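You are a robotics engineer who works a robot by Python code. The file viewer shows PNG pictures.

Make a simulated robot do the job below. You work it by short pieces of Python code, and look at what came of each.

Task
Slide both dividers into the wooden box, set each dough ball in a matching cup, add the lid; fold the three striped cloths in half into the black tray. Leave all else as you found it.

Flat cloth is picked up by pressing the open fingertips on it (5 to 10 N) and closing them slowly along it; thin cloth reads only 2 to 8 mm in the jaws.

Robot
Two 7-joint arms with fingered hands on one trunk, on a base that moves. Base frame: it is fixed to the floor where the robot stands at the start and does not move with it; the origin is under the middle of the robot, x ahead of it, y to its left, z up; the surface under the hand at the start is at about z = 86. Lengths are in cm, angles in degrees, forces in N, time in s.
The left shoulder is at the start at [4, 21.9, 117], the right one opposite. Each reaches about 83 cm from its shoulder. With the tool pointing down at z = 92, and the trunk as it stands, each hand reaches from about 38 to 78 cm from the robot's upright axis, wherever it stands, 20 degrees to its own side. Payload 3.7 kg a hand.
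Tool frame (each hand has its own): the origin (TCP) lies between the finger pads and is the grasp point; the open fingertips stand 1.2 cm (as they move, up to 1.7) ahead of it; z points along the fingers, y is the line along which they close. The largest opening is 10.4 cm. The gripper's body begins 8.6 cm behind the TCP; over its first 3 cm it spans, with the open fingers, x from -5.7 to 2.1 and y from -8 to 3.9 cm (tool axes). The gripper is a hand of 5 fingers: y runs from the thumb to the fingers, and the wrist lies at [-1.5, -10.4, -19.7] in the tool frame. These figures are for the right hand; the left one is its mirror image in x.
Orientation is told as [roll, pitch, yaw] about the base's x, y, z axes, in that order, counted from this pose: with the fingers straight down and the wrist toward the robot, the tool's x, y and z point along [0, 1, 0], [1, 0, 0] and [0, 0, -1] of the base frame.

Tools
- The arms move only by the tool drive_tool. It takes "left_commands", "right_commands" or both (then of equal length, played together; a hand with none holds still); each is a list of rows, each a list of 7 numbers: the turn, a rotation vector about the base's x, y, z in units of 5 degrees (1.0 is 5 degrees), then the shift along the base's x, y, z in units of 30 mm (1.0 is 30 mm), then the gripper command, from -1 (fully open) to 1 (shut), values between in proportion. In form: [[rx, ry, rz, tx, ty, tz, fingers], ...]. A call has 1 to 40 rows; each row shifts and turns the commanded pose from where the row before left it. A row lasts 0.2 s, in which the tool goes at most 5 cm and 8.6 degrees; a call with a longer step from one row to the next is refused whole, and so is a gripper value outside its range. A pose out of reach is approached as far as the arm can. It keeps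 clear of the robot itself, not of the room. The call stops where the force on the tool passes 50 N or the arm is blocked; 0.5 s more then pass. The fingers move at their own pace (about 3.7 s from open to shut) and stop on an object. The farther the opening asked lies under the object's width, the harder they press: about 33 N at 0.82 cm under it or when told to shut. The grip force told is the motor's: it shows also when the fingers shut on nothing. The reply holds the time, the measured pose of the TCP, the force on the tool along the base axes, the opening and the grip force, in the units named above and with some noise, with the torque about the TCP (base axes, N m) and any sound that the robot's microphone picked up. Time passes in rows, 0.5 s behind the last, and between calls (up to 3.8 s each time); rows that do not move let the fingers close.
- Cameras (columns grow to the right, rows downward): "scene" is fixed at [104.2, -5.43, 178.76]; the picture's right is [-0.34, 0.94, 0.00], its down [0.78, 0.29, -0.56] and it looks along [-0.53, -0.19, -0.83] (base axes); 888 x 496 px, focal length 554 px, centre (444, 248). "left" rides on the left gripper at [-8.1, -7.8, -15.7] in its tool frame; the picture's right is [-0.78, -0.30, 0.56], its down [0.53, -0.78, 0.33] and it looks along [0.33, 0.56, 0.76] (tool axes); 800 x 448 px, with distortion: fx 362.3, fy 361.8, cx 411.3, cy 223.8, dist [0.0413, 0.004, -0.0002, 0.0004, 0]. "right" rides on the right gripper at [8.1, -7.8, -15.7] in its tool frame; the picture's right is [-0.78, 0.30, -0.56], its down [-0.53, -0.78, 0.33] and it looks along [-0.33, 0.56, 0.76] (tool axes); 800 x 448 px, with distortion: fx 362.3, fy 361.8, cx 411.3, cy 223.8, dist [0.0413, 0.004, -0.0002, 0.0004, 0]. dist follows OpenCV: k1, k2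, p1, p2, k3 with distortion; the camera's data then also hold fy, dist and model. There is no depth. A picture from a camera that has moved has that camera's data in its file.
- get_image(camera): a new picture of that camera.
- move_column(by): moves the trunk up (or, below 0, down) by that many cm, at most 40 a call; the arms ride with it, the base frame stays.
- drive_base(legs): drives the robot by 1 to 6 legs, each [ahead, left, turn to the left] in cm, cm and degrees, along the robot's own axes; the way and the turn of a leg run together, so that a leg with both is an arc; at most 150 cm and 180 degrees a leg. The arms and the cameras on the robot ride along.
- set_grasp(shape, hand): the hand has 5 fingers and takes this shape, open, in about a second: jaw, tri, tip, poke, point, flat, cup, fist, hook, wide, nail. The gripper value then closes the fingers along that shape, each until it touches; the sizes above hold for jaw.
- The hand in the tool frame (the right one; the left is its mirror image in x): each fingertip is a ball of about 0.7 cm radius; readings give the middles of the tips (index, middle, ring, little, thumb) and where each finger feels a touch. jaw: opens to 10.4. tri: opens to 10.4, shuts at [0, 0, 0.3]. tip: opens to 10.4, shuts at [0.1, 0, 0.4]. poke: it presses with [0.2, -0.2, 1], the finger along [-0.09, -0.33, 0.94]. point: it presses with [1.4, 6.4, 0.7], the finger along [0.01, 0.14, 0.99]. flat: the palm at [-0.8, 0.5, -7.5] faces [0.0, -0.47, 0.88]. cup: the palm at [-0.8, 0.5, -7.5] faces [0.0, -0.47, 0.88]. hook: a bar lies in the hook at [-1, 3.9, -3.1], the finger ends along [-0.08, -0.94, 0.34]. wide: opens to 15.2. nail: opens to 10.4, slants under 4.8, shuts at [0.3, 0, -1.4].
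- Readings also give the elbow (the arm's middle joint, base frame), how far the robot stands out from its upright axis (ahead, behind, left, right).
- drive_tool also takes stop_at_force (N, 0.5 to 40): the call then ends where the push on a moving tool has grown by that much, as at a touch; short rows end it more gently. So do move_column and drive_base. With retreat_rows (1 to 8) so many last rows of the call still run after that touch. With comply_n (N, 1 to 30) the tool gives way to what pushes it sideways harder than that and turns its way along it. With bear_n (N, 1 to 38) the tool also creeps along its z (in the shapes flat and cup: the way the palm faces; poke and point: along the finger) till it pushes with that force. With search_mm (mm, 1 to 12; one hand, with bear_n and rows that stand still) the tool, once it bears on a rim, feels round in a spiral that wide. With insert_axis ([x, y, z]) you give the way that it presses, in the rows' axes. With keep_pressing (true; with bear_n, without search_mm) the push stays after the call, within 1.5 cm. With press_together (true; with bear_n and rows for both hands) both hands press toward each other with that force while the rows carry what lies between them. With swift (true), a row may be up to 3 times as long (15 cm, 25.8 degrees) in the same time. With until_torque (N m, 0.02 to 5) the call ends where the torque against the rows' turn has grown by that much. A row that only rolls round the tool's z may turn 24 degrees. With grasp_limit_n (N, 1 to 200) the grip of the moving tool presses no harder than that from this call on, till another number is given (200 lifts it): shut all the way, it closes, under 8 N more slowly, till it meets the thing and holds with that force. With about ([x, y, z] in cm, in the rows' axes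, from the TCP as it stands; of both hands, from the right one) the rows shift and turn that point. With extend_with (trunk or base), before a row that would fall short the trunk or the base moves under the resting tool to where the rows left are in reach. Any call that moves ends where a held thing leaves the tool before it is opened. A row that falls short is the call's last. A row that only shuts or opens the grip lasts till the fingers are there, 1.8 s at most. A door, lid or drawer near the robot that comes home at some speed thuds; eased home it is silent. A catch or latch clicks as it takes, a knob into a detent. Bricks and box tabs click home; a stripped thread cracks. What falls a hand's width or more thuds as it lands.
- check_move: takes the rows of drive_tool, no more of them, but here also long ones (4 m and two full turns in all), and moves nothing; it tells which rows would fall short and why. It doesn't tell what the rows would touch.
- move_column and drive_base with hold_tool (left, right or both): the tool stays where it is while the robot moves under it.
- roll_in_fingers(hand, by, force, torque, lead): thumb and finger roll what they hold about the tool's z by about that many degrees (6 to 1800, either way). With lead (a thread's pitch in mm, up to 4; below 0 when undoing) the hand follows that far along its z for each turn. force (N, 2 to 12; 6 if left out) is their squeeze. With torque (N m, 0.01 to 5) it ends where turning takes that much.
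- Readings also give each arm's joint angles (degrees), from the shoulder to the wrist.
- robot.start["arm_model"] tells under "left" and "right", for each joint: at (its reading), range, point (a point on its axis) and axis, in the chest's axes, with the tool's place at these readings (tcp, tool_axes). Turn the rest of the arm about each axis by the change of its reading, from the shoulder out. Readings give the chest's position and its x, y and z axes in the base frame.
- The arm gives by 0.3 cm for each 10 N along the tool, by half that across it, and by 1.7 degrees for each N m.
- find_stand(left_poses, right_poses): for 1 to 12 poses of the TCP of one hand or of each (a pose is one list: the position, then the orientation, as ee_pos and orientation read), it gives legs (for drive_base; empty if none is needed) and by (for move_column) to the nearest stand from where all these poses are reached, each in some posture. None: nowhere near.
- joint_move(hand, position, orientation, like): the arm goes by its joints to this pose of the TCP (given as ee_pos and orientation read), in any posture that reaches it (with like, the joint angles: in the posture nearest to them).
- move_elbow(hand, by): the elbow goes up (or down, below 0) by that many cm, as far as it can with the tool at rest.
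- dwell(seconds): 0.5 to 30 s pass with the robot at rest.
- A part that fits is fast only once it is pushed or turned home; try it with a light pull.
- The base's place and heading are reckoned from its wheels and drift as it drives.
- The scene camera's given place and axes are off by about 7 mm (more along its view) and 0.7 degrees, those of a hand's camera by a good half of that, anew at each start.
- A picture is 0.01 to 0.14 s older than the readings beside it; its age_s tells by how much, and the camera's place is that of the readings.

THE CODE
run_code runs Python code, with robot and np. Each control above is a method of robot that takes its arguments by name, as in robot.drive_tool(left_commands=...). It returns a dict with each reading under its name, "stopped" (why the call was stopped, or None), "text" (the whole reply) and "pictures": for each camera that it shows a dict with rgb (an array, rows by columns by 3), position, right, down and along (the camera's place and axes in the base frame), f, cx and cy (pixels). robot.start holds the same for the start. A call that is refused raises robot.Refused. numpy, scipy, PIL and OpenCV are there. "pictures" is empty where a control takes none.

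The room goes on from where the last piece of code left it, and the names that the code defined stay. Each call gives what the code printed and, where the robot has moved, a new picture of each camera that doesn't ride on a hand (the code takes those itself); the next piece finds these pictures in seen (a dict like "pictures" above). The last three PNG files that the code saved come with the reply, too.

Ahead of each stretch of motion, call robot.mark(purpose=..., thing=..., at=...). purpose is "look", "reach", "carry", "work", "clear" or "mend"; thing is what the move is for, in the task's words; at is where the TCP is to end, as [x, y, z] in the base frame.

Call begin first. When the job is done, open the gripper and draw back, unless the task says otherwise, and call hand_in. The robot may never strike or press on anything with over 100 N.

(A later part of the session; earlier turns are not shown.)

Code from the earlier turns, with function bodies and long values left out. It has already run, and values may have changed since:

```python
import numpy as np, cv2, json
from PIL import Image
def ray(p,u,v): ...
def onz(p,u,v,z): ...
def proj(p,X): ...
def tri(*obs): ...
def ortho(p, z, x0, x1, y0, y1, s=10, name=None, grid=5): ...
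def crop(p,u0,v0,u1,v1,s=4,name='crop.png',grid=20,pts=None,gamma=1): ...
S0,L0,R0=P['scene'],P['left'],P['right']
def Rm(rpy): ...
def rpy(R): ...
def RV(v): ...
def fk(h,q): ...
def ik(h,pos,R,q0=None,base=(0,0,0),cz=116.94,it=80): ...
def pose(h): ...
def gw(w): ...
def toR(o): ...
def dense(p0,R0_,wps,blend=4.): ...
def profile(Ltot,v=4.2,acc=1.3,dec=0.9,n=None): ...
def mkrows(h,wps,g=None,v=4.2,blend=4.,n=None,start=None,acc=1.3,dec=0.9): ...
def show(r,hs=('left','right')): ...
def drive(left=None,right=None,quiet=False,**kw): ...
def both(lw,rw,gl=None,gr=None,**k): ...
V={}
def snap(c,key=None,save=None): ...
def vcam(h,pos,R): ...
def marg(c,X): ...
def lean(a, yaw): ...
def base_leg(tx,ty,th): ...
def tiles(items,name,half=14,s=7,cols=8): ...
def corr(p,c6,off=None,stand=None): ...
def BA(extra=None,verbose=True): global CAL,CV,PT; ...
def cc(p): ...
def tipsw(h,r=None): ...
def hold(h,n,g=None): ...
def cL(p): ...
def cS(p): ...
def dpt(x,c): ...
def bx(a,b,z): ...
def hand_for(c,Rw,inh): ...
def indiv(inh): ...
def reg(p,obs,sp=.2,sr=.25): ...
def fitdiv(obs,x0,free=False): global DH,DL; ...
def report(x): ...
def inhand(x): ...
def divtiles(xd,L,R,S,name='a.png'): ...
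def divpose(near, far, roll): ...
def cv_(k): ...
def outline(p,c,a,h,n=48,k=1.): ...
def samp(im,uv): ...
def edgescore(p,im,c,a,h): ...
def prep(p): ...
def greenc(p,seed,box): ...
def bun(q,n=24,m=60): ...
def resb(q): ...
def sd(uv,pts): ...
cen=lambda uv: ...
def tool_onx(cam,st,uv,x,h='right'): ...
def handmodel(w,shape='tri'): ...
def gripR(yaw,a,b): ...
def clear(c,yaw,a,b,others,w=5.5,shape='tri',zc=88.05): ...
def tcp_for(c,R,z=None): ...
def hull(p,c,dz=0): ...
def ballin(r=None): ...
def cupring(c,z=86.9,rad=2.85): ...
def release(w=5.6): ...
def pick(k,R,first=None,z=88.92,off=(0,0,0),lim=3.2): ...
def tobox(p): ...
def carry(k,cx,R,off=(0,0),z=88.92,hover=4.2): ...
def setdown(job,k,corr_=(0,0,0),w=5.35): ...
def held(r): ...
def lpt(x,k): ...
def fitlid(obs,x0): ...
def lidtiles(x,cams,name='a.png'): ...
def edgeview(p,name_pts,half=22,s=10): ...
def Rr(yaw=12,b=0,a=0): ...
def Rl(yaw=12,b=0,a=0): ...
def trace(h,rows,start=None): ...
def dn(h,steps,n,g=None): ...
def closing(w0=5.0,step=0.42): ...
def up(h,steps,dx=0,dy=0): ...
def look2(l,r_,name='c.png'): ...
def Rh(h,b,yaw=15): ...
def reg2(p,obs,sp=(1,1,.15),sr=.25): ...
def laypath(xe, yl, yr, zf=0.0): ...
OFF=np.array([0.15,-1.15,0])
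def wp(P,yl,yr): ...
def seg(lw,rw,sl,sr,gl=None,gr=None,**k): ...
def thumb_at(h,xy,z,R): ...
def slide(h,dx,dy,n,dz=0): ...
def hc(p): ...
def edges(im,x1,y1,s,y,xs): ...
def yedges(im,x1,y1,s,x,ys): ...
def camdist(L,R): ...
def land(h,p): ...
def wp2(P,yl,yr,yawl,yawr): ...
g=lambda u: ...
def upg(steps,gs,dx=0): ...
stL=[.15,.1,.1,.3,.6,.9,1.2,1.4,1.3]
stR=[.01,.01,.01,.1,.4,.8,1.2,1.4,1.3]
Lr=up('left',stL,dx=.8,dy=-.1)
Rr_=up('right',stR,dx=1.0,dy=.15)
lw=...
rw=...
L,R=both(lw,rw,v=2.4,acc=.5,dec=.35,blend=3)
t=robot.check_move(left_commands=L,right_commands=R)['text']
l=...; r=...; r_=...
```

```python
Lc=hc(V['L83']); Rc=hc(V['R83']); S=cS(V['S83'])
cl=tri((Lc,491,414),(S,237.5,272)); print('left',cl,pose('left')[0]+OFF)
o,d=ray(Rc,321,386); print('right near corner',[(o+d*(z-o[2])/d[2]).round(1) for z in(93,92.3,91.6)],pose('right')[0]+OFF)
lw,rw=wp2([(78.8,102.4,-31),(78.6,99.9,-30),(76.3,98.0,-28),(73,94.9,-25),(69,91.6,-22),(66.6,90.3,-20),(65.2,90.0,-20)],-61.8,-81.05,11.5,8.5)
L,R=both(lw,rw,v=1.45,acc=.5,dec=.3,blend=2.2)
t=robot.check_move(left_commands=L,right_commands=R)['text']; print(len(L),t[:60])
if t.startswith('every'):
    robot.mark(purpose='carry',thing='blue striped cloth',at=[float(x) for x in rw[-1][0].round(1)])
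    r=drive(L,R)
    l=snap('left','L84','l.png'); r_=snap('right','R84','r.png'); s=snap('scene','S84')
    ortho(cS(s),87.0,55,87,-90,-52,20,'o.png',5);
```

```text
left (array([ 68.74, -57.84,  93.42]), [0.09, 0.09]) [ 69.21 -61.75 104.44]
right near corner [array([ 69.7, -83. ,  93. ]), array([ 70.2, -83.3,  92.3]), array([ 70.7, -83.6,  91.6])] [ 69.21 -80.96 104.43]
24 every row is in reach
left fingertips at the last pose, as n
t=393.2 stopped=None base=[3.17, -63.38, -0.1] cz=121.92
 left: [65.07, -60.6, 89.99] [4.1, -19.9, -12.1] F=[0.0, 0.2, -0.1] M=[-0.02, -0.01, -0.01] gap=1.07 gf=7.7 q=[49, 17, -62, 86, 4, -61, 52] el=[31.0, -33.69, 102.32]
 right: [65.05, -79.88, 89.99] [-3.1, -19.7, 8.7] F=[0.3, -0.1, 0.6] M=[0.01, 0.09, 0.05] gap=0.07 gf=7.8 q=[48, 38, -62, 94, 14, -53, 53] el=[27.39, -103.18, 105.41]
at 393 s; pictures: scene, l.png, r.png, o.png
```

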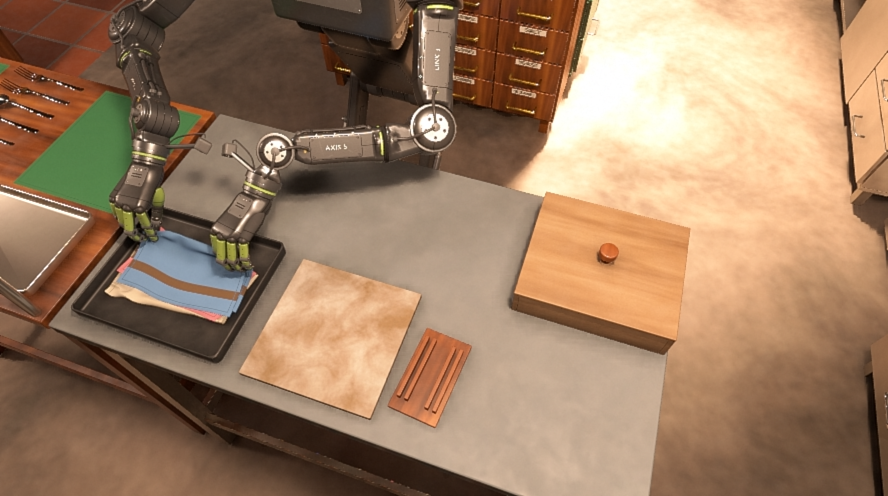

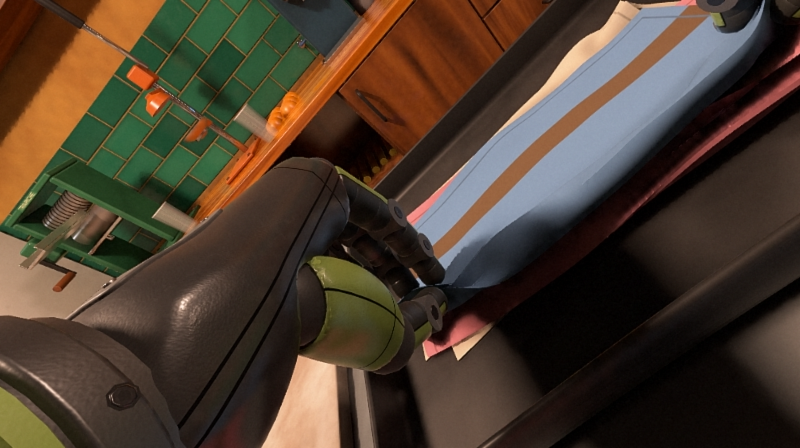

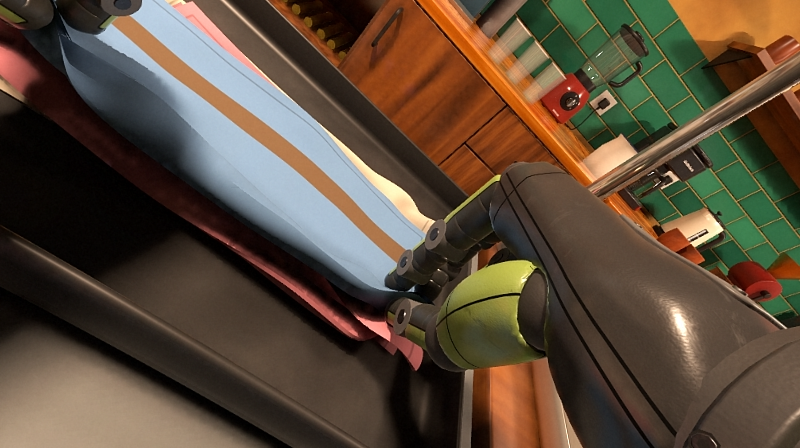

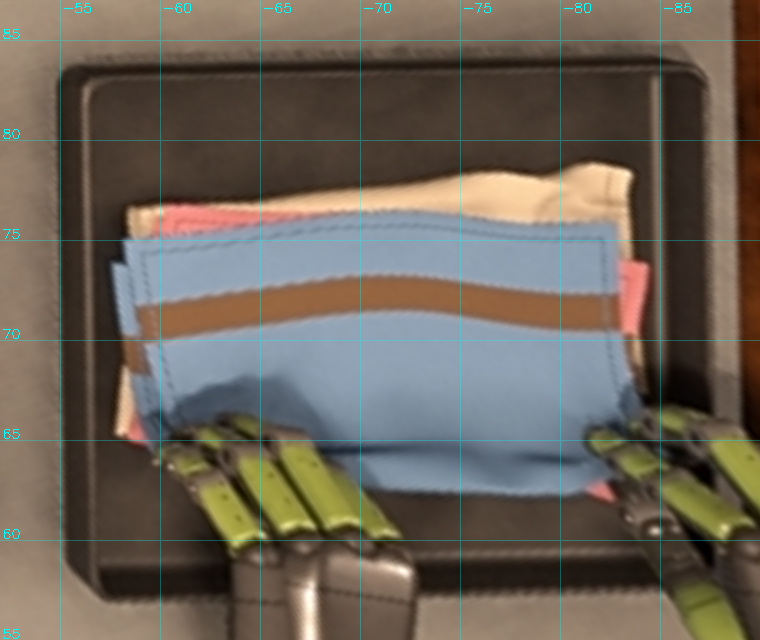

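```python
robot.mark(purpose='clear',thing='blue striped cloth',at=[58,-80.5,96])
pl,Rl_=pose('left'); pr,Rr_=pose('right')
lw=[(pl+[-2.3,0,0.8],None),(pl+[-4.5,0.4,3.5],None),(pl+[-7,1.0,7],Rh('left',-20,11.5))]
rw=[(pr+[-2.5,0,0.6],None),(pr+[-4.7,-.3,3.4],None),(pr+[-7,-.8,7],Rh('right',-20,9))]
L,R=both(lw,rw,gl=gw(3.2),gr=gw(3.2),v=1.6,acc=.5,dec=.4,blend=1.5)
r=drive(hold('left',2,gw(3.2))+L,hold('right',2,gw(3.2))+R)
l=snap('left','L85','l.png'); r_=snap('right','R85','r.png'); s=snap('scene','S85')
crop(s,85,195,295,345,7,'c.png',0);
```

```text
t=397.1 stopped=None base=[3.17, -63.38, -0.1] cz=121.91
 left: [58.04, -59.63, 97.02] [4.2, -19.3, -12.2] F=[-0.3, 0.4, 0.0] M=[-0.04, -0.01, -0.03] gap=3.17 gf=0.1 q=[49, 23, -59, 109, 8, -80, 52] el=[30.5, -30.6, 103.0]
 right: [58.08, -80.69, 96.97] [-2.9, -19.8, 9.6] F=[0.4, -0.3, 0.7] M=[0.02, 0.12, 0.08] gap=3.04 gf=0.1 q=[49, 48, -59, 116, 19, -65, 55] el=[24.9, -107.59, 108.11]
at 397 s; pictures: scene, l.png, r.png, c.png
```

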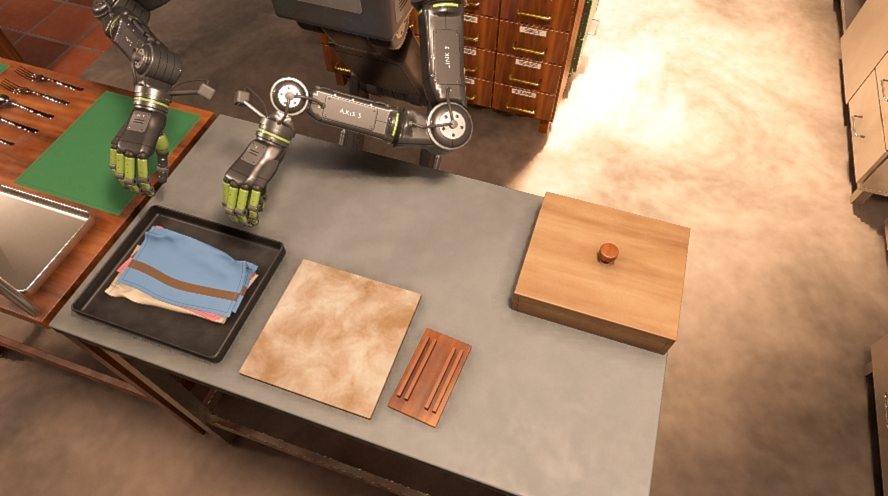

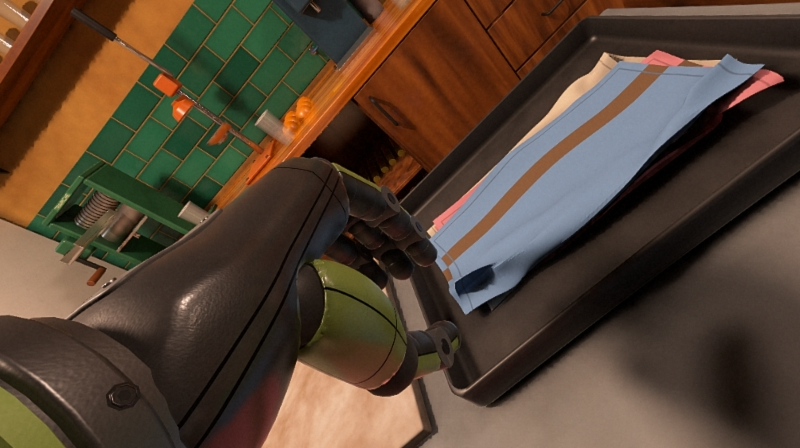

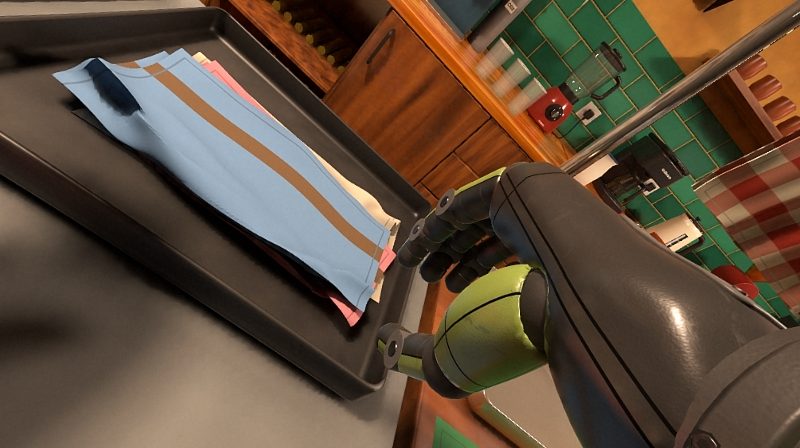

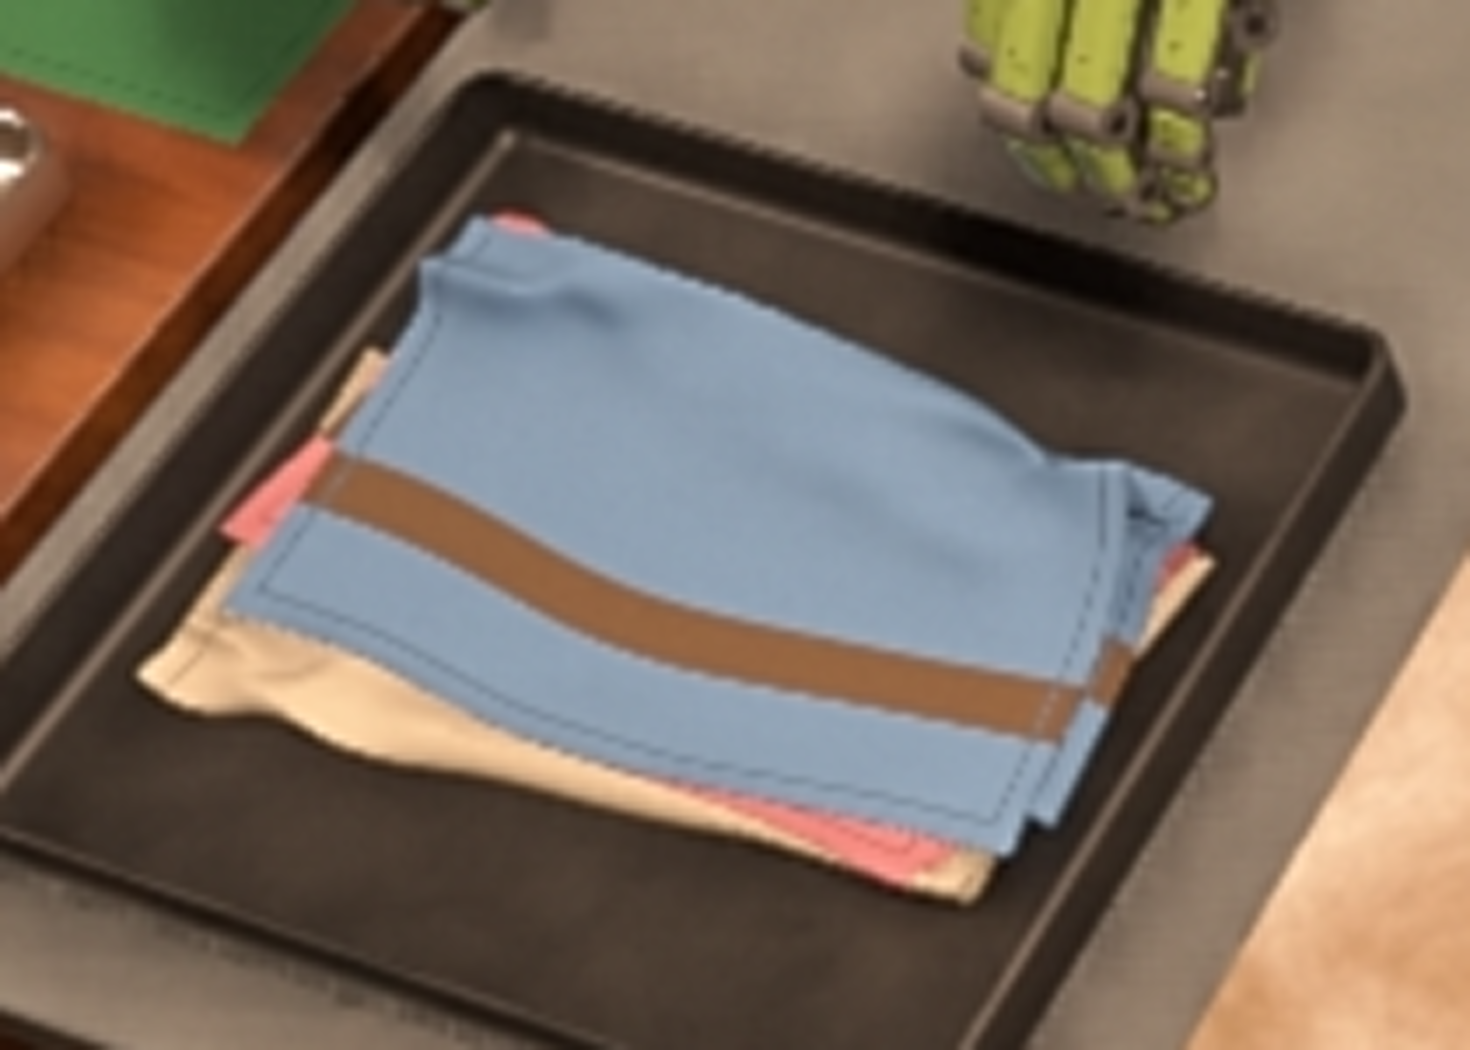

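```python
Lc=hc(V['L85']); Rc=hc(V['R85']); S=cS(V['S85'])
a=crop(V['L85'],420,220,560,330,6,'c.png',10,gamma=.6); b=crop(V['R85'],40,35,180,145,6,'c.png',10,gamma=.6)
c=crop(V['L85'],660,30,800,140,6,'c.png',10,gamma=.6); d=crop(V['R85'],290,225,430,335,6,'c.png',10,gamma=.6)
Image.fromarray(np.vstack([np.hstack([a,b]),np.hstack([c,d])])).save('c.png')
sp=lambda u,v:(85+u/7-.5,195+v/7-.5)
print('L fold corner',tri((Rc,52,73),(S,*sp(1215,500))),tri((Lc,466,314),(Rc,52,73)))
print('L wrinkle',tri((Rc,95,57),(S,*sp(1122,465))))
print('R fold corner',tri((Lc,765,65),(S,*sp(475,217))),tri((Lc,765,65),(Rc,363,313)))
print('R wrinkle',tri((Lc,727,54),(S,*sp(420,263))))
print('top corners',tri((Rc,181,48),(S,*sp(1008,857))),tri((Lc,617,60),(S,*sp(222,607))))
ortho(S,87.3,55,87,-90,-52,24,'o.png',5);
```

```text
L fold corner (array([ 63.66, -58.71,  87.27]), [0.05, 0.05]) (array([ 63.55, -58.86,  87.42]), [0.01, 0.01])
L wrinkle (array([ 64.56, -60.12,  89.75]), [0.1, 0.1])
R fold corner (array([ 62.91, -83.2 ,  88.13]), [0.16, 0.16]) (array([ 63.68, -83.72,  87.23]), [0.03, 0.03])
R wrinkle (array([ 65.08, -83.22,  88.68]), [0.15, 0.15])
top corners (array([ 75.08, -58.22,  86.97]), [0.03, 0.03]) (array([ 75.78, -82.98,  86.65]), [0.04, 0.04])
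at 397 s; pictures: c.png, o.png
```

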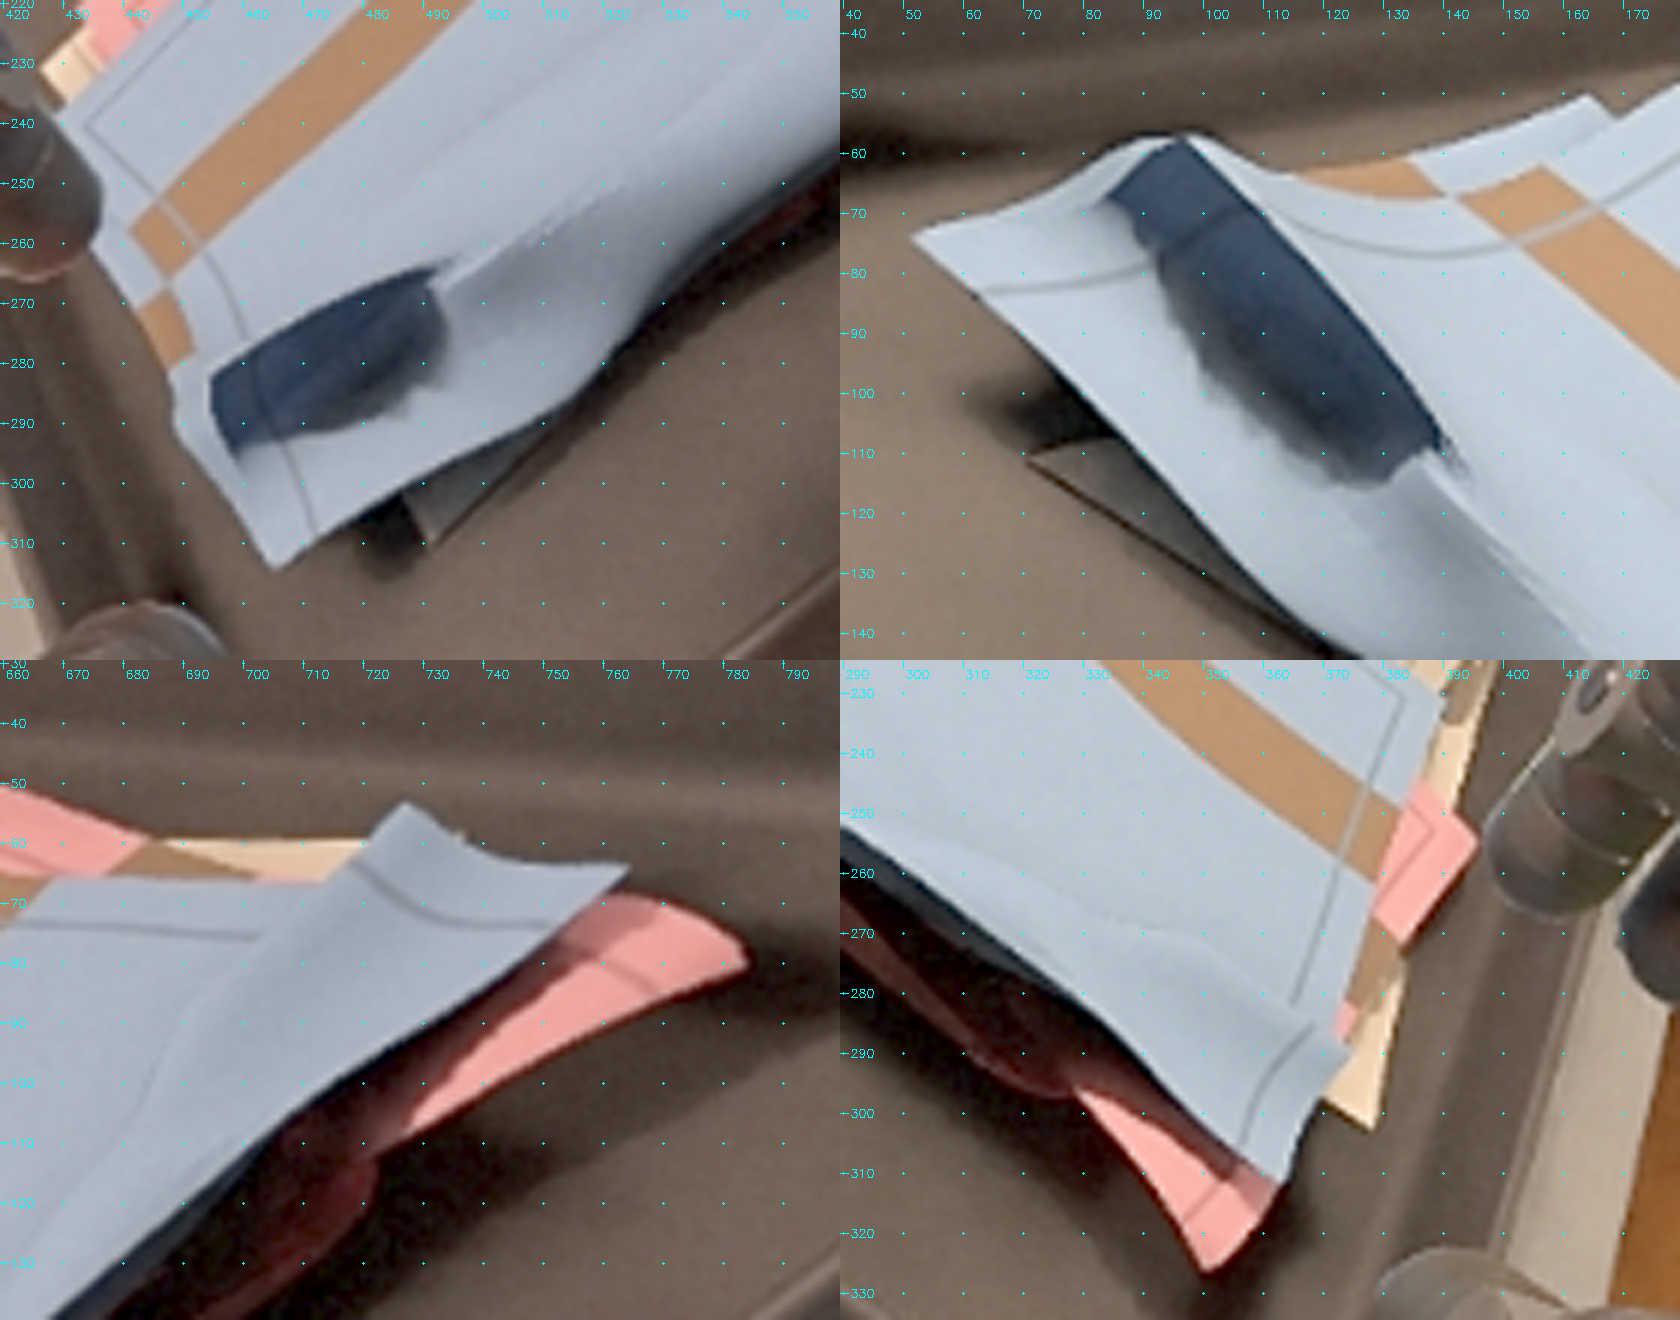

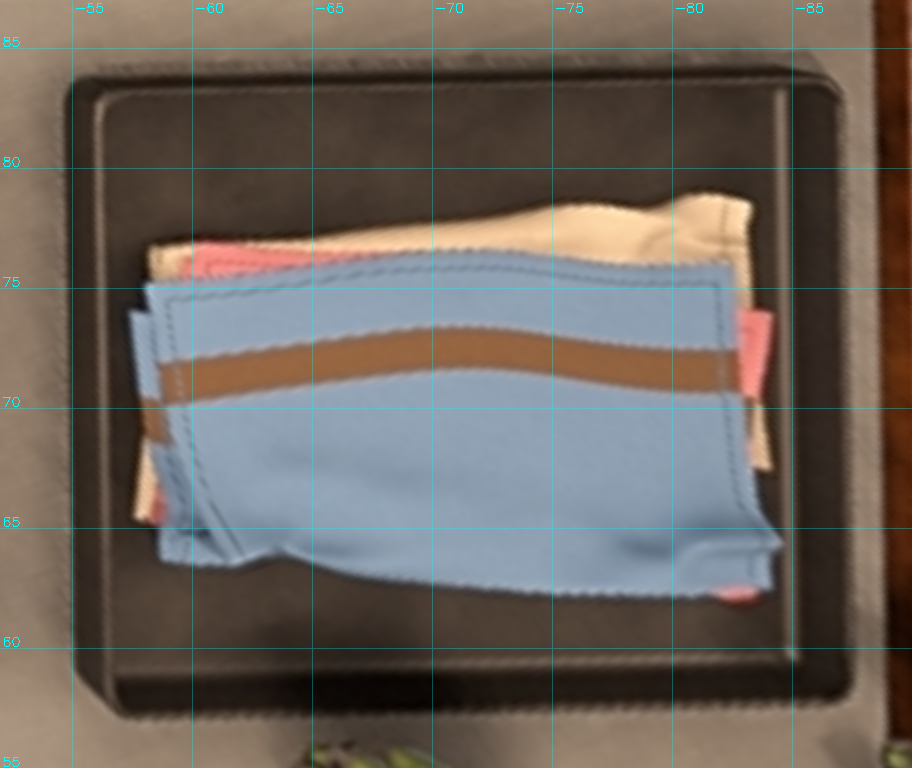

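```python
RLt=Rh('left',-19,11.5)
def tb(x,zb): return (thumb_at('left',(x,-61.4),zb+2.2,RLt),RLt)
lw=[tb(65.5,93.0),tb(67.8,90.2),tb(66.9,88.5),tb(63.9,87.9),tb(61.9,88.0),tb(60.3,90.5),(np.array([57.5,-59.4,97.0]),RLt)]
L=mkrows('left',lw,v=1.6,acc=.6,dec=.5,blend=1.6)
t=robot.check_move(left_commands=L)['text']; print(len(L),t[:60])
for p,Ra in trace('left',L): print((p+OFF+Ra@[0,-2.4,0.9]).round(1),round(p[2]-2.2,1),'cam',round(np.linalg.norm(p+Ra@[-8.1,-7.8,-15.7]-pose('right')[0]-pose('right')[1]@[8.1,-7.8,-15.7]),1))
```

```text
22 every row is in reach
left fingertips at the last pose, as n
[ 56.7 -60.3  95.3] 94.7 cam 7.9
[ 57.6 -60.5  95.1] 94.6 cam 7.9
[ 59.1 -60.6  94.8] 94.3 cam 8.1
[ 60.6 -60.8  94.5] 94.0 cam 8.6
[ 62.  -61.   94.3] 93.7 cam 9.3
[ 63.5 -61.2  94. ] 93.4 cam 10.2
[ 64.9 -61.3  93.6] 93.0 cam 11.2
[ 66.1 -61.4  92.8] 92.2 cam 12.2
[ 67.1 -61.4  91.6] 91.1 cam 13.3
[ 67.5 -61.4  90.4] 89.8 cam 14.0
[ 66.8 -61.4  89.2] 88.7 cam 13.9
[ 65.4 -61.4  88.8] 88.2 cam 13.1
[ 63.9 -61.4  88.5] 88.0 cam 12.2
[ 62.4 -61.4  88.6] 88.0 cam 11.3
[ 61.3 -61.4  89.5] 88.9 cam 10.3
[ 60.5 -61.4  90.7] 90.1 cam 9.3
[ 59.5 -61.2  91.8] 91.2 cam 8.5
[ 58.4 -60.9  92.8] 92.3 cam 8.1
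[ 57.3 -60.5  93.9] 93.3 cam 7.9
[ 56.5 -60.3  94.7] 94.1 cam 8.0
[ 55.9 -60.1  95.2] 94.6 cam 8.2
[ 55.7 -60.1  95.4] 94.8 cam 8.3
at 397 s; pictures: scene
```

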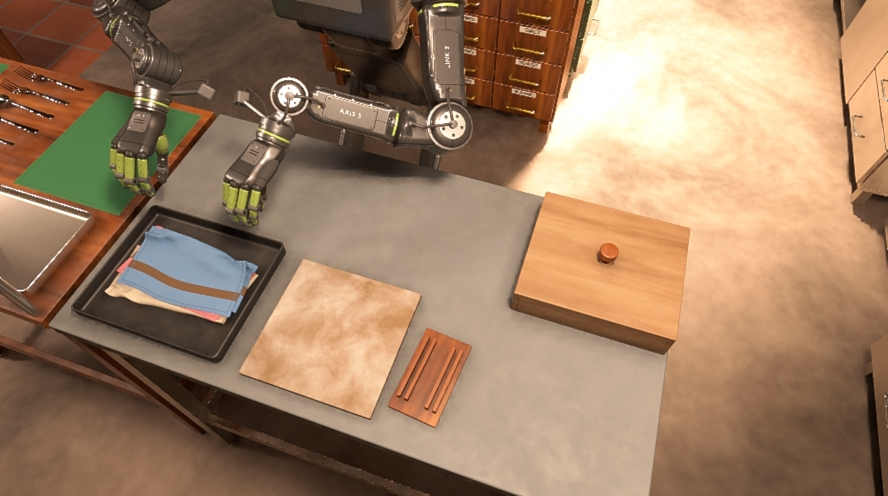

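```python
robot.mark(purpose='work',thing='blue striped cloth',at=[64.0,-60.7,90.2])
r=drive(L)
l=snap('left','L86','l.png'); r_=snap('right','R86','r.png'); s=snap('scene','S86')
crop(s,85,195,295,345,7,'c.png',0);
```

```text
t=401.7 stopped=None base=[3.17, -63.38, -0.1] cz=121.96
 left: [57.52, -59.39, 97.04] [4.0, -18.6, -12.1] F=[-0.3, 0.2, 0.1] M=[-0.01, -0.02, 0.0] gap=3.17 gf=0.0 q=[48, 22, -58, 110, 8, -81, 50] el=[30.02, -30.59, 102.6]
at 402 s; pictures: scene, l.png, r.png, c.png
```

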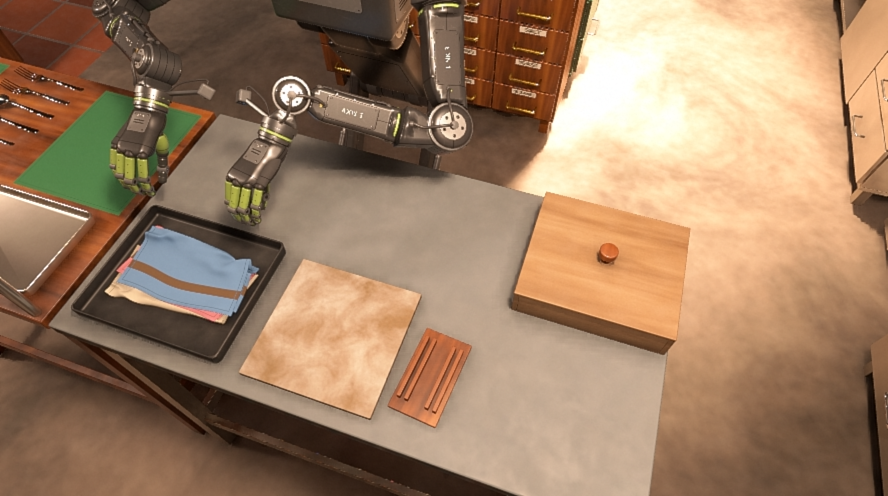

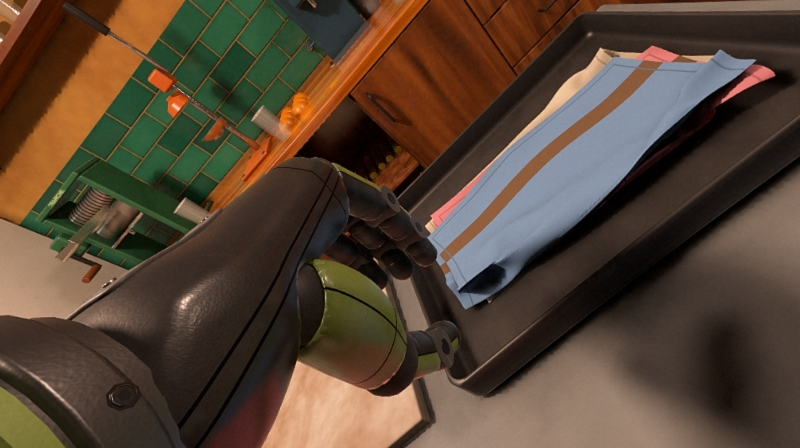

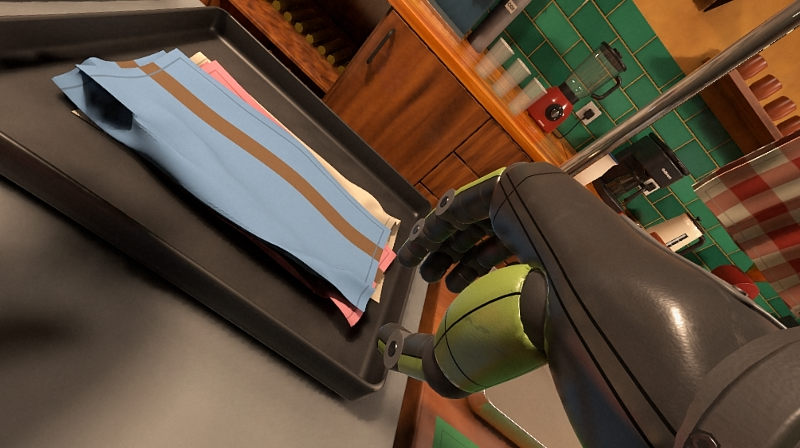

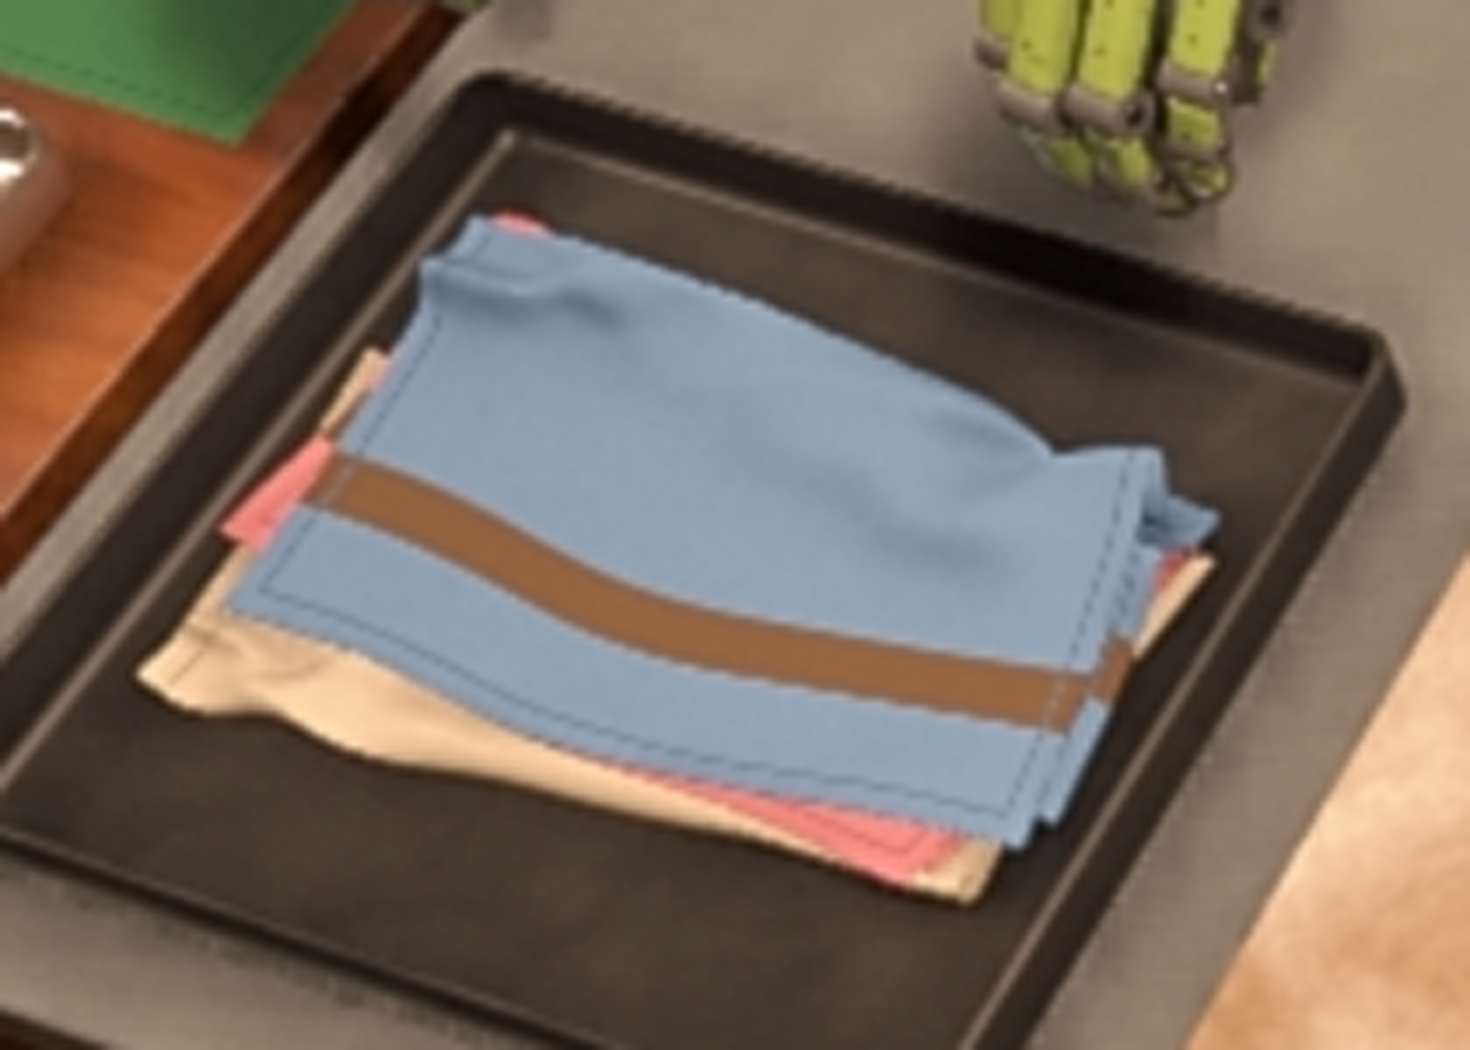

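```python
Lc=hc(V['L86']); Rc=hc(V['R86']); S=cS(V['S86'])
a=crop(V['L86'],420,220,560,330,6,'c.png',10,gamma=.6); b=crop(V['R86'],40,35,180,145,6,'c.png',10,gamma=.6)
Image.fromarray(np.hstack([a,b])).save('c.png')
print('L crease tip',tri((Rc,75,65),(S,*sp(1160,450))),tri((Lc,458,290),(Rc,75,65)))
print('L fold corner',tri((Rc,52,79),(S,*sp(1218,518))))
print('corners',onz(S,*sp(1022,848),86.95),onz(S,*sp(1053,826),86.6))
```

```text
L crease tip (array([ 63.55, -59.87,  89.11]), [0.01, 0.01]) (array([ 64.26, -59.35,  88.45]), [0.03, 0.03])
L fold corner (array([ 63.85, -58.66,  86.66]), [0.02, 0.02])
corners [ 74.73585317 -58.05239104  86.95      ] [ 73.77244948 -57.83049434  86.6       ]
at 402 s; pictures: c.png
```

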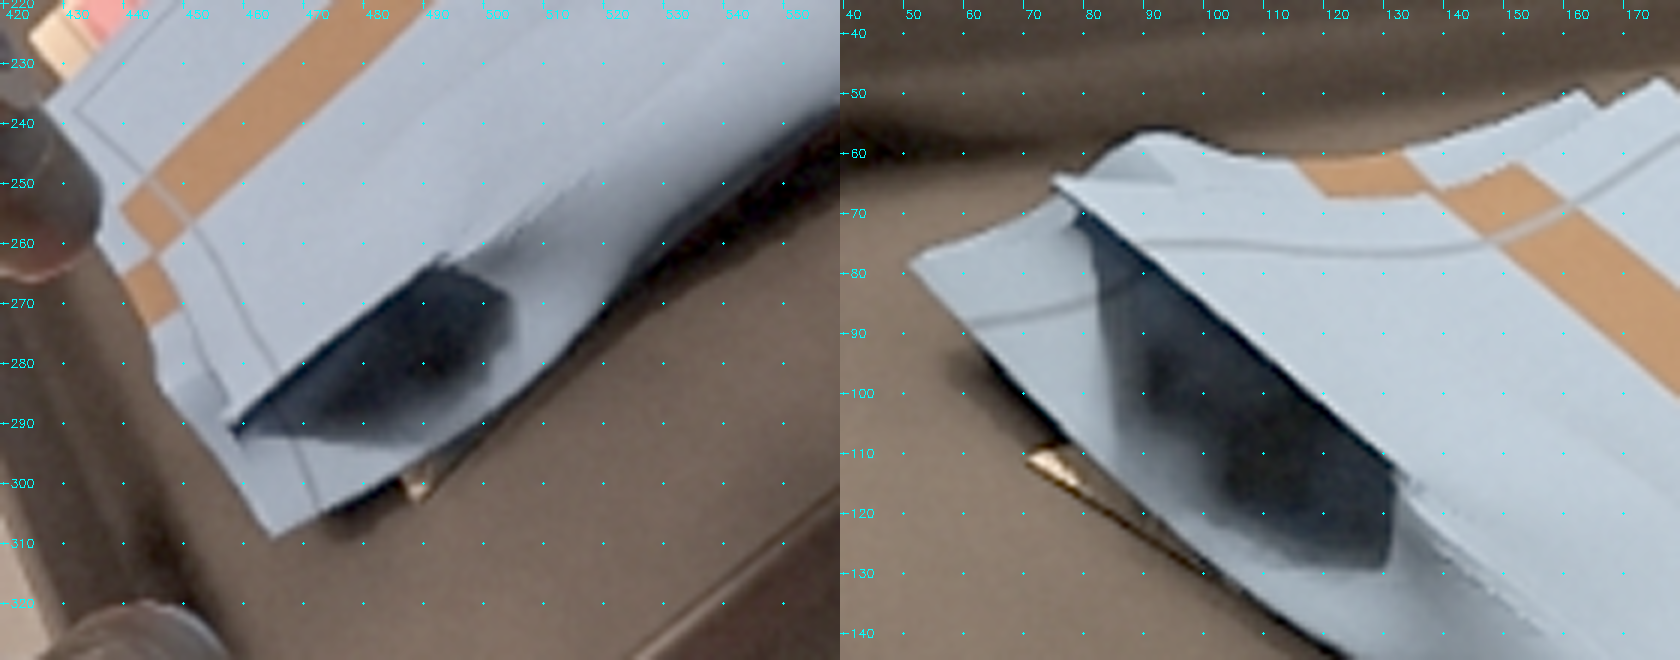

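```python
robot.mark(purpose='clear',thing='striped cloths',at=[46,-83,107])
L,R=both([([46,-48,107],Rh('left',-22,5))],[([46,-83,107],Rh('right',-22,9))],gl=-1.,gr=-1.,v=2.2,acc=.7,dec=.5)
L+=hold('left',2,-1.); R+=hold('right',2,-1.)
t=robot.check_move(left_commands=L,right_commands=R)['text']; print(len(L),t[:80])
if t.startswith('every'):
    r=drive(L,R)
    l=snap('left','L87'); r_=snap('right','R87','r.png'); s=snap('scene','S87')
    a=ortho(cS(S0),85.63,22,90,-95,25,8,None,0); b=ortho(cS(s),85.63,22,90,-95,25,8,None,0)
    Image.fromarray(np.vstack([a,b])).save('o.png')
    a=crop(V['S39'],490,175,710,365,4,'c.png',0); b=crop(s,490,175,710,365,4,'c.png',0)
    Image.fromarray(np.hstack([a,b])).save('c.png')
```

```text
15 left hand would fall short: row 12 (row 12: joint 4 at its end (1 is at the shou
at 402 s; pictures: scene
```

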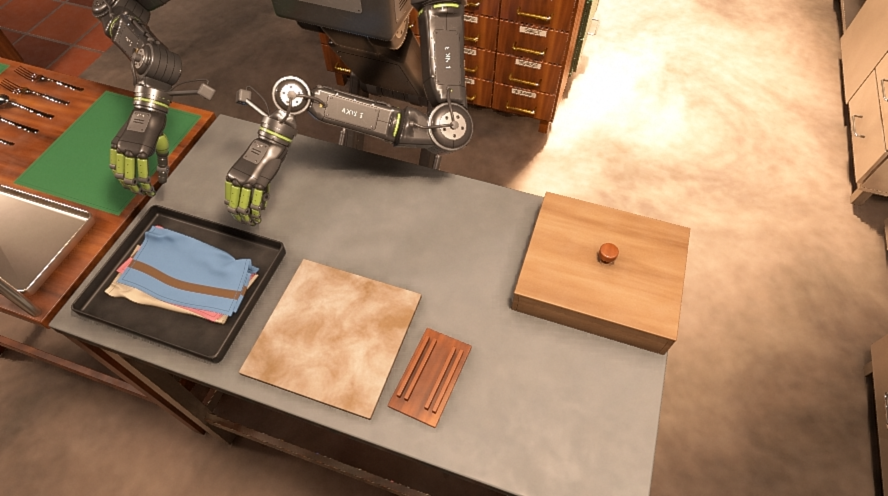

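```python
robot.mark(purpose='clear',thing='striped cloths',at=[49,-83,106])
L,R=both([([49,-51,106],Rh('left',-15,8))],[([49,-83,106],Rh('right',-15,9))],gl=-1.,gr=-1.,v=1.8,acc=.7,dec=.5)
L+=hold('left',2,-1.); R+=hold('right',2,-1.)
t=robot.check_move(left_commands=L,right_commands=R)['text']; print(len(L),t[:80])
if t.startswith('every'):
    r=drive(L,R)
    l=snap('left','L87'); r_=snap('right','R87','r.png'); s=snap('scene','S87')
    a=ortho(cS(S0),85.63,22,90,-95,25,8,None,0); b=ortho(cS(s),85.63,22,90,-95,25,8,None,0)
    Image.fromarray(np.vstack([a,b])).save('o.png')
    a=crop(V['S39'],490,175,710,365,4,'c.png',0); b=crop(s,490,175,710,365,4,'c.png',0)
    Image.fromarray(np.hstack([a,b])).save('c.png')
```

```text
14 every row is in reach
left fingertips at the last pose, as now bent (base frame)
t=404.6 stopped=None base=[3.17, -63.38, -0.1] cz=121.91
 left: [49.04, -51.0, 106.04] [2.0, -15.1, -8.3] F=[-0.2, 0.1, -0.2] M=[-0.02, -0.03, 0.0] gap=9.62 gf=0.0 q=[51, 35, -45, 134, 27, -102, 52] el=[28.79, -24.19, 106.0]
 right: [48.95, -83.03, 106.06] [-2.8, -14.9, 9.6] F=[0.0, 0.0, 0.5] M=[0.0, 0.04, 0.02] gap=9.52 gf=0.0 q=[56, 59, -50, 136, 40, -82, 55] el=[22.7, -111.5, 113.32]
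 left_mean force: [-0.41, 0.15, -0.17]
 right_mean force: [0.09, -0.14, 0.55]
at 407 s; pictures: scene, r.png, o.png, c.png
```

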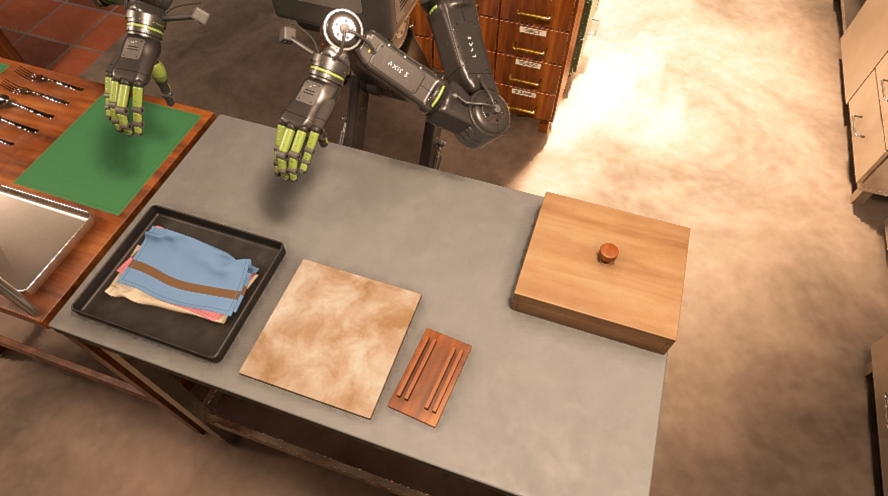

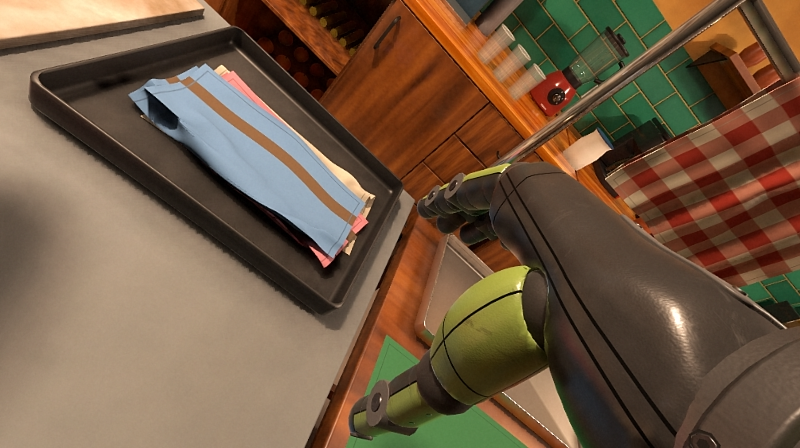

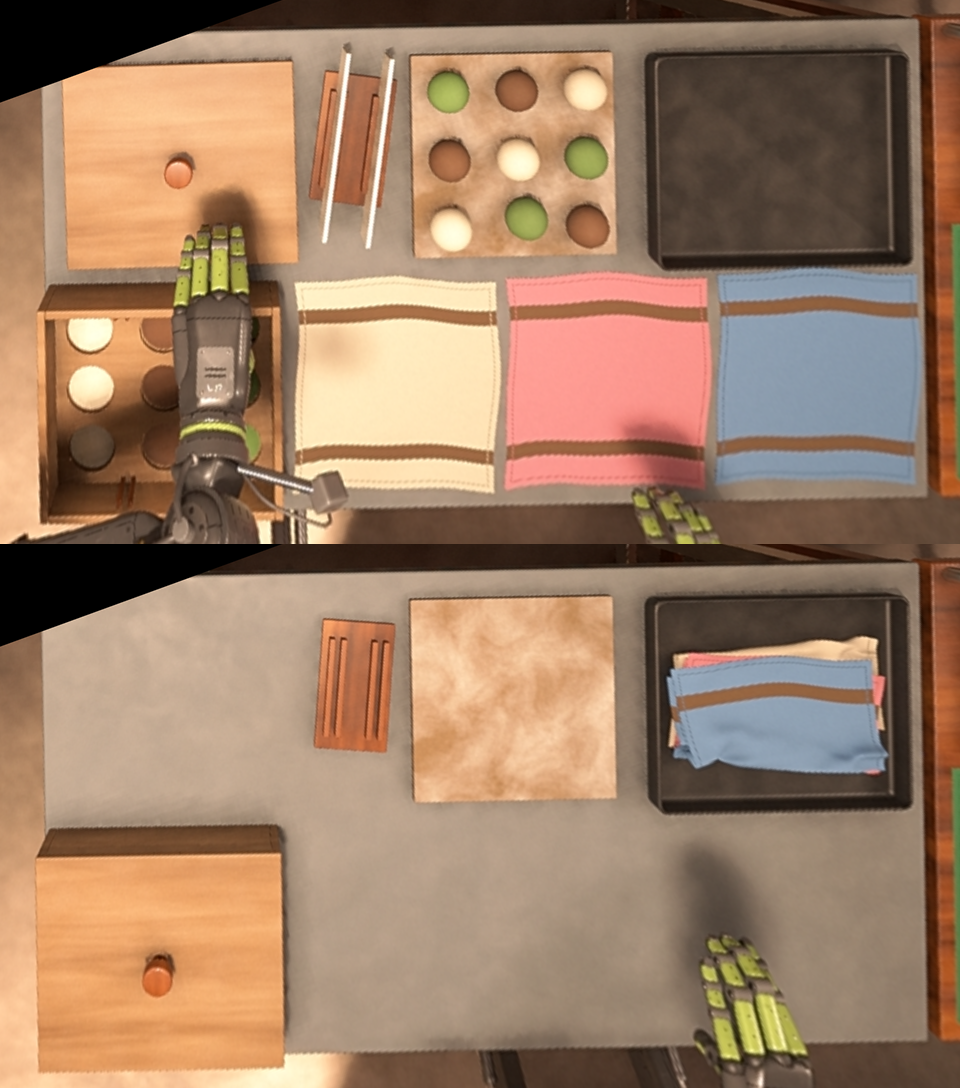

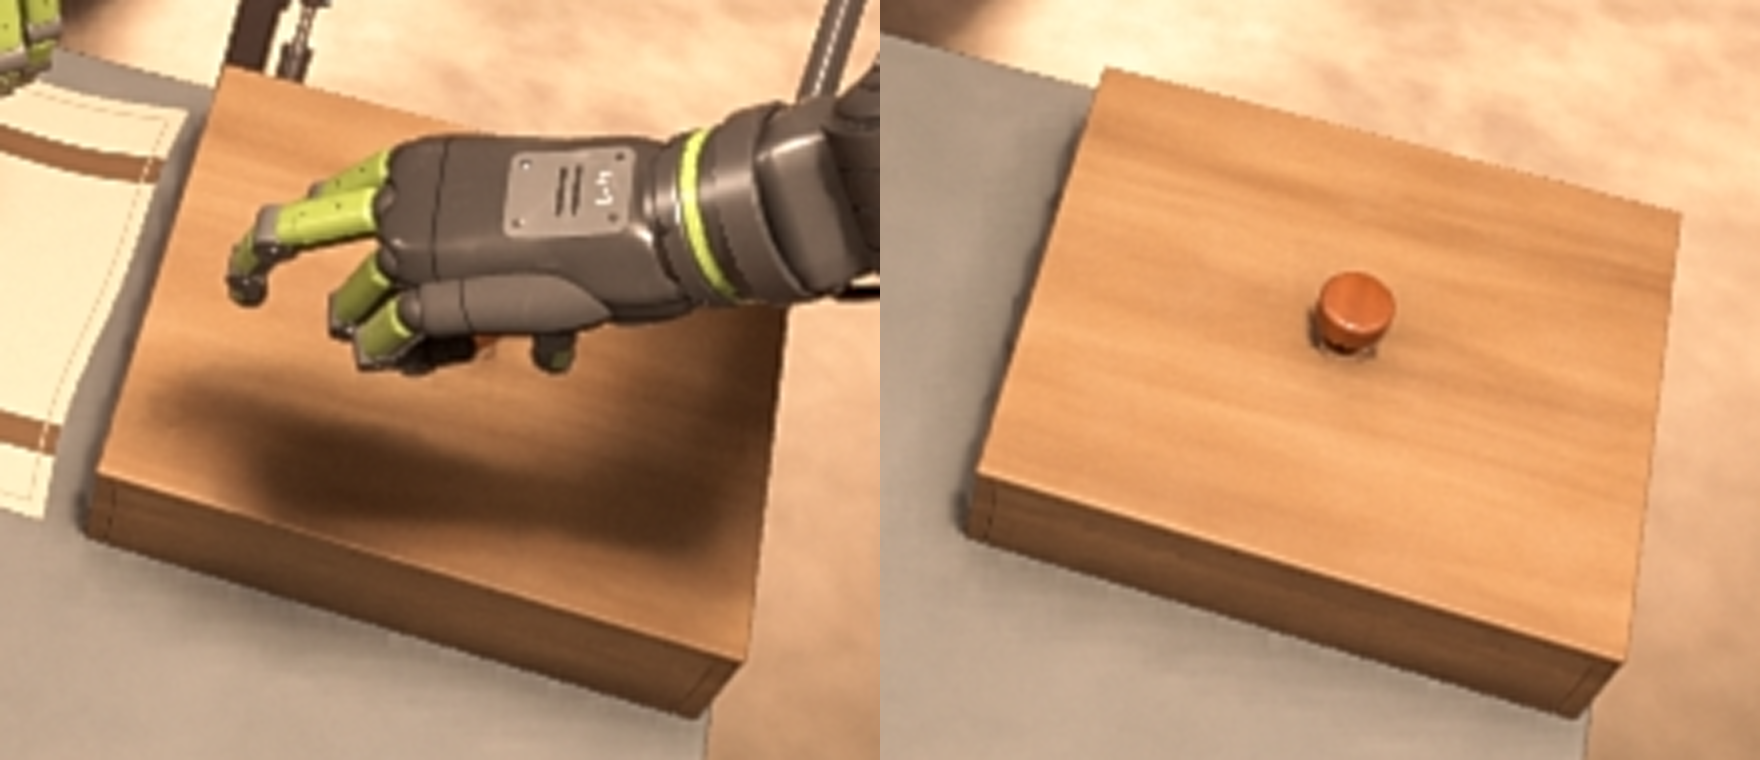

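Request:
hand_in()

```text
Handed in.
```

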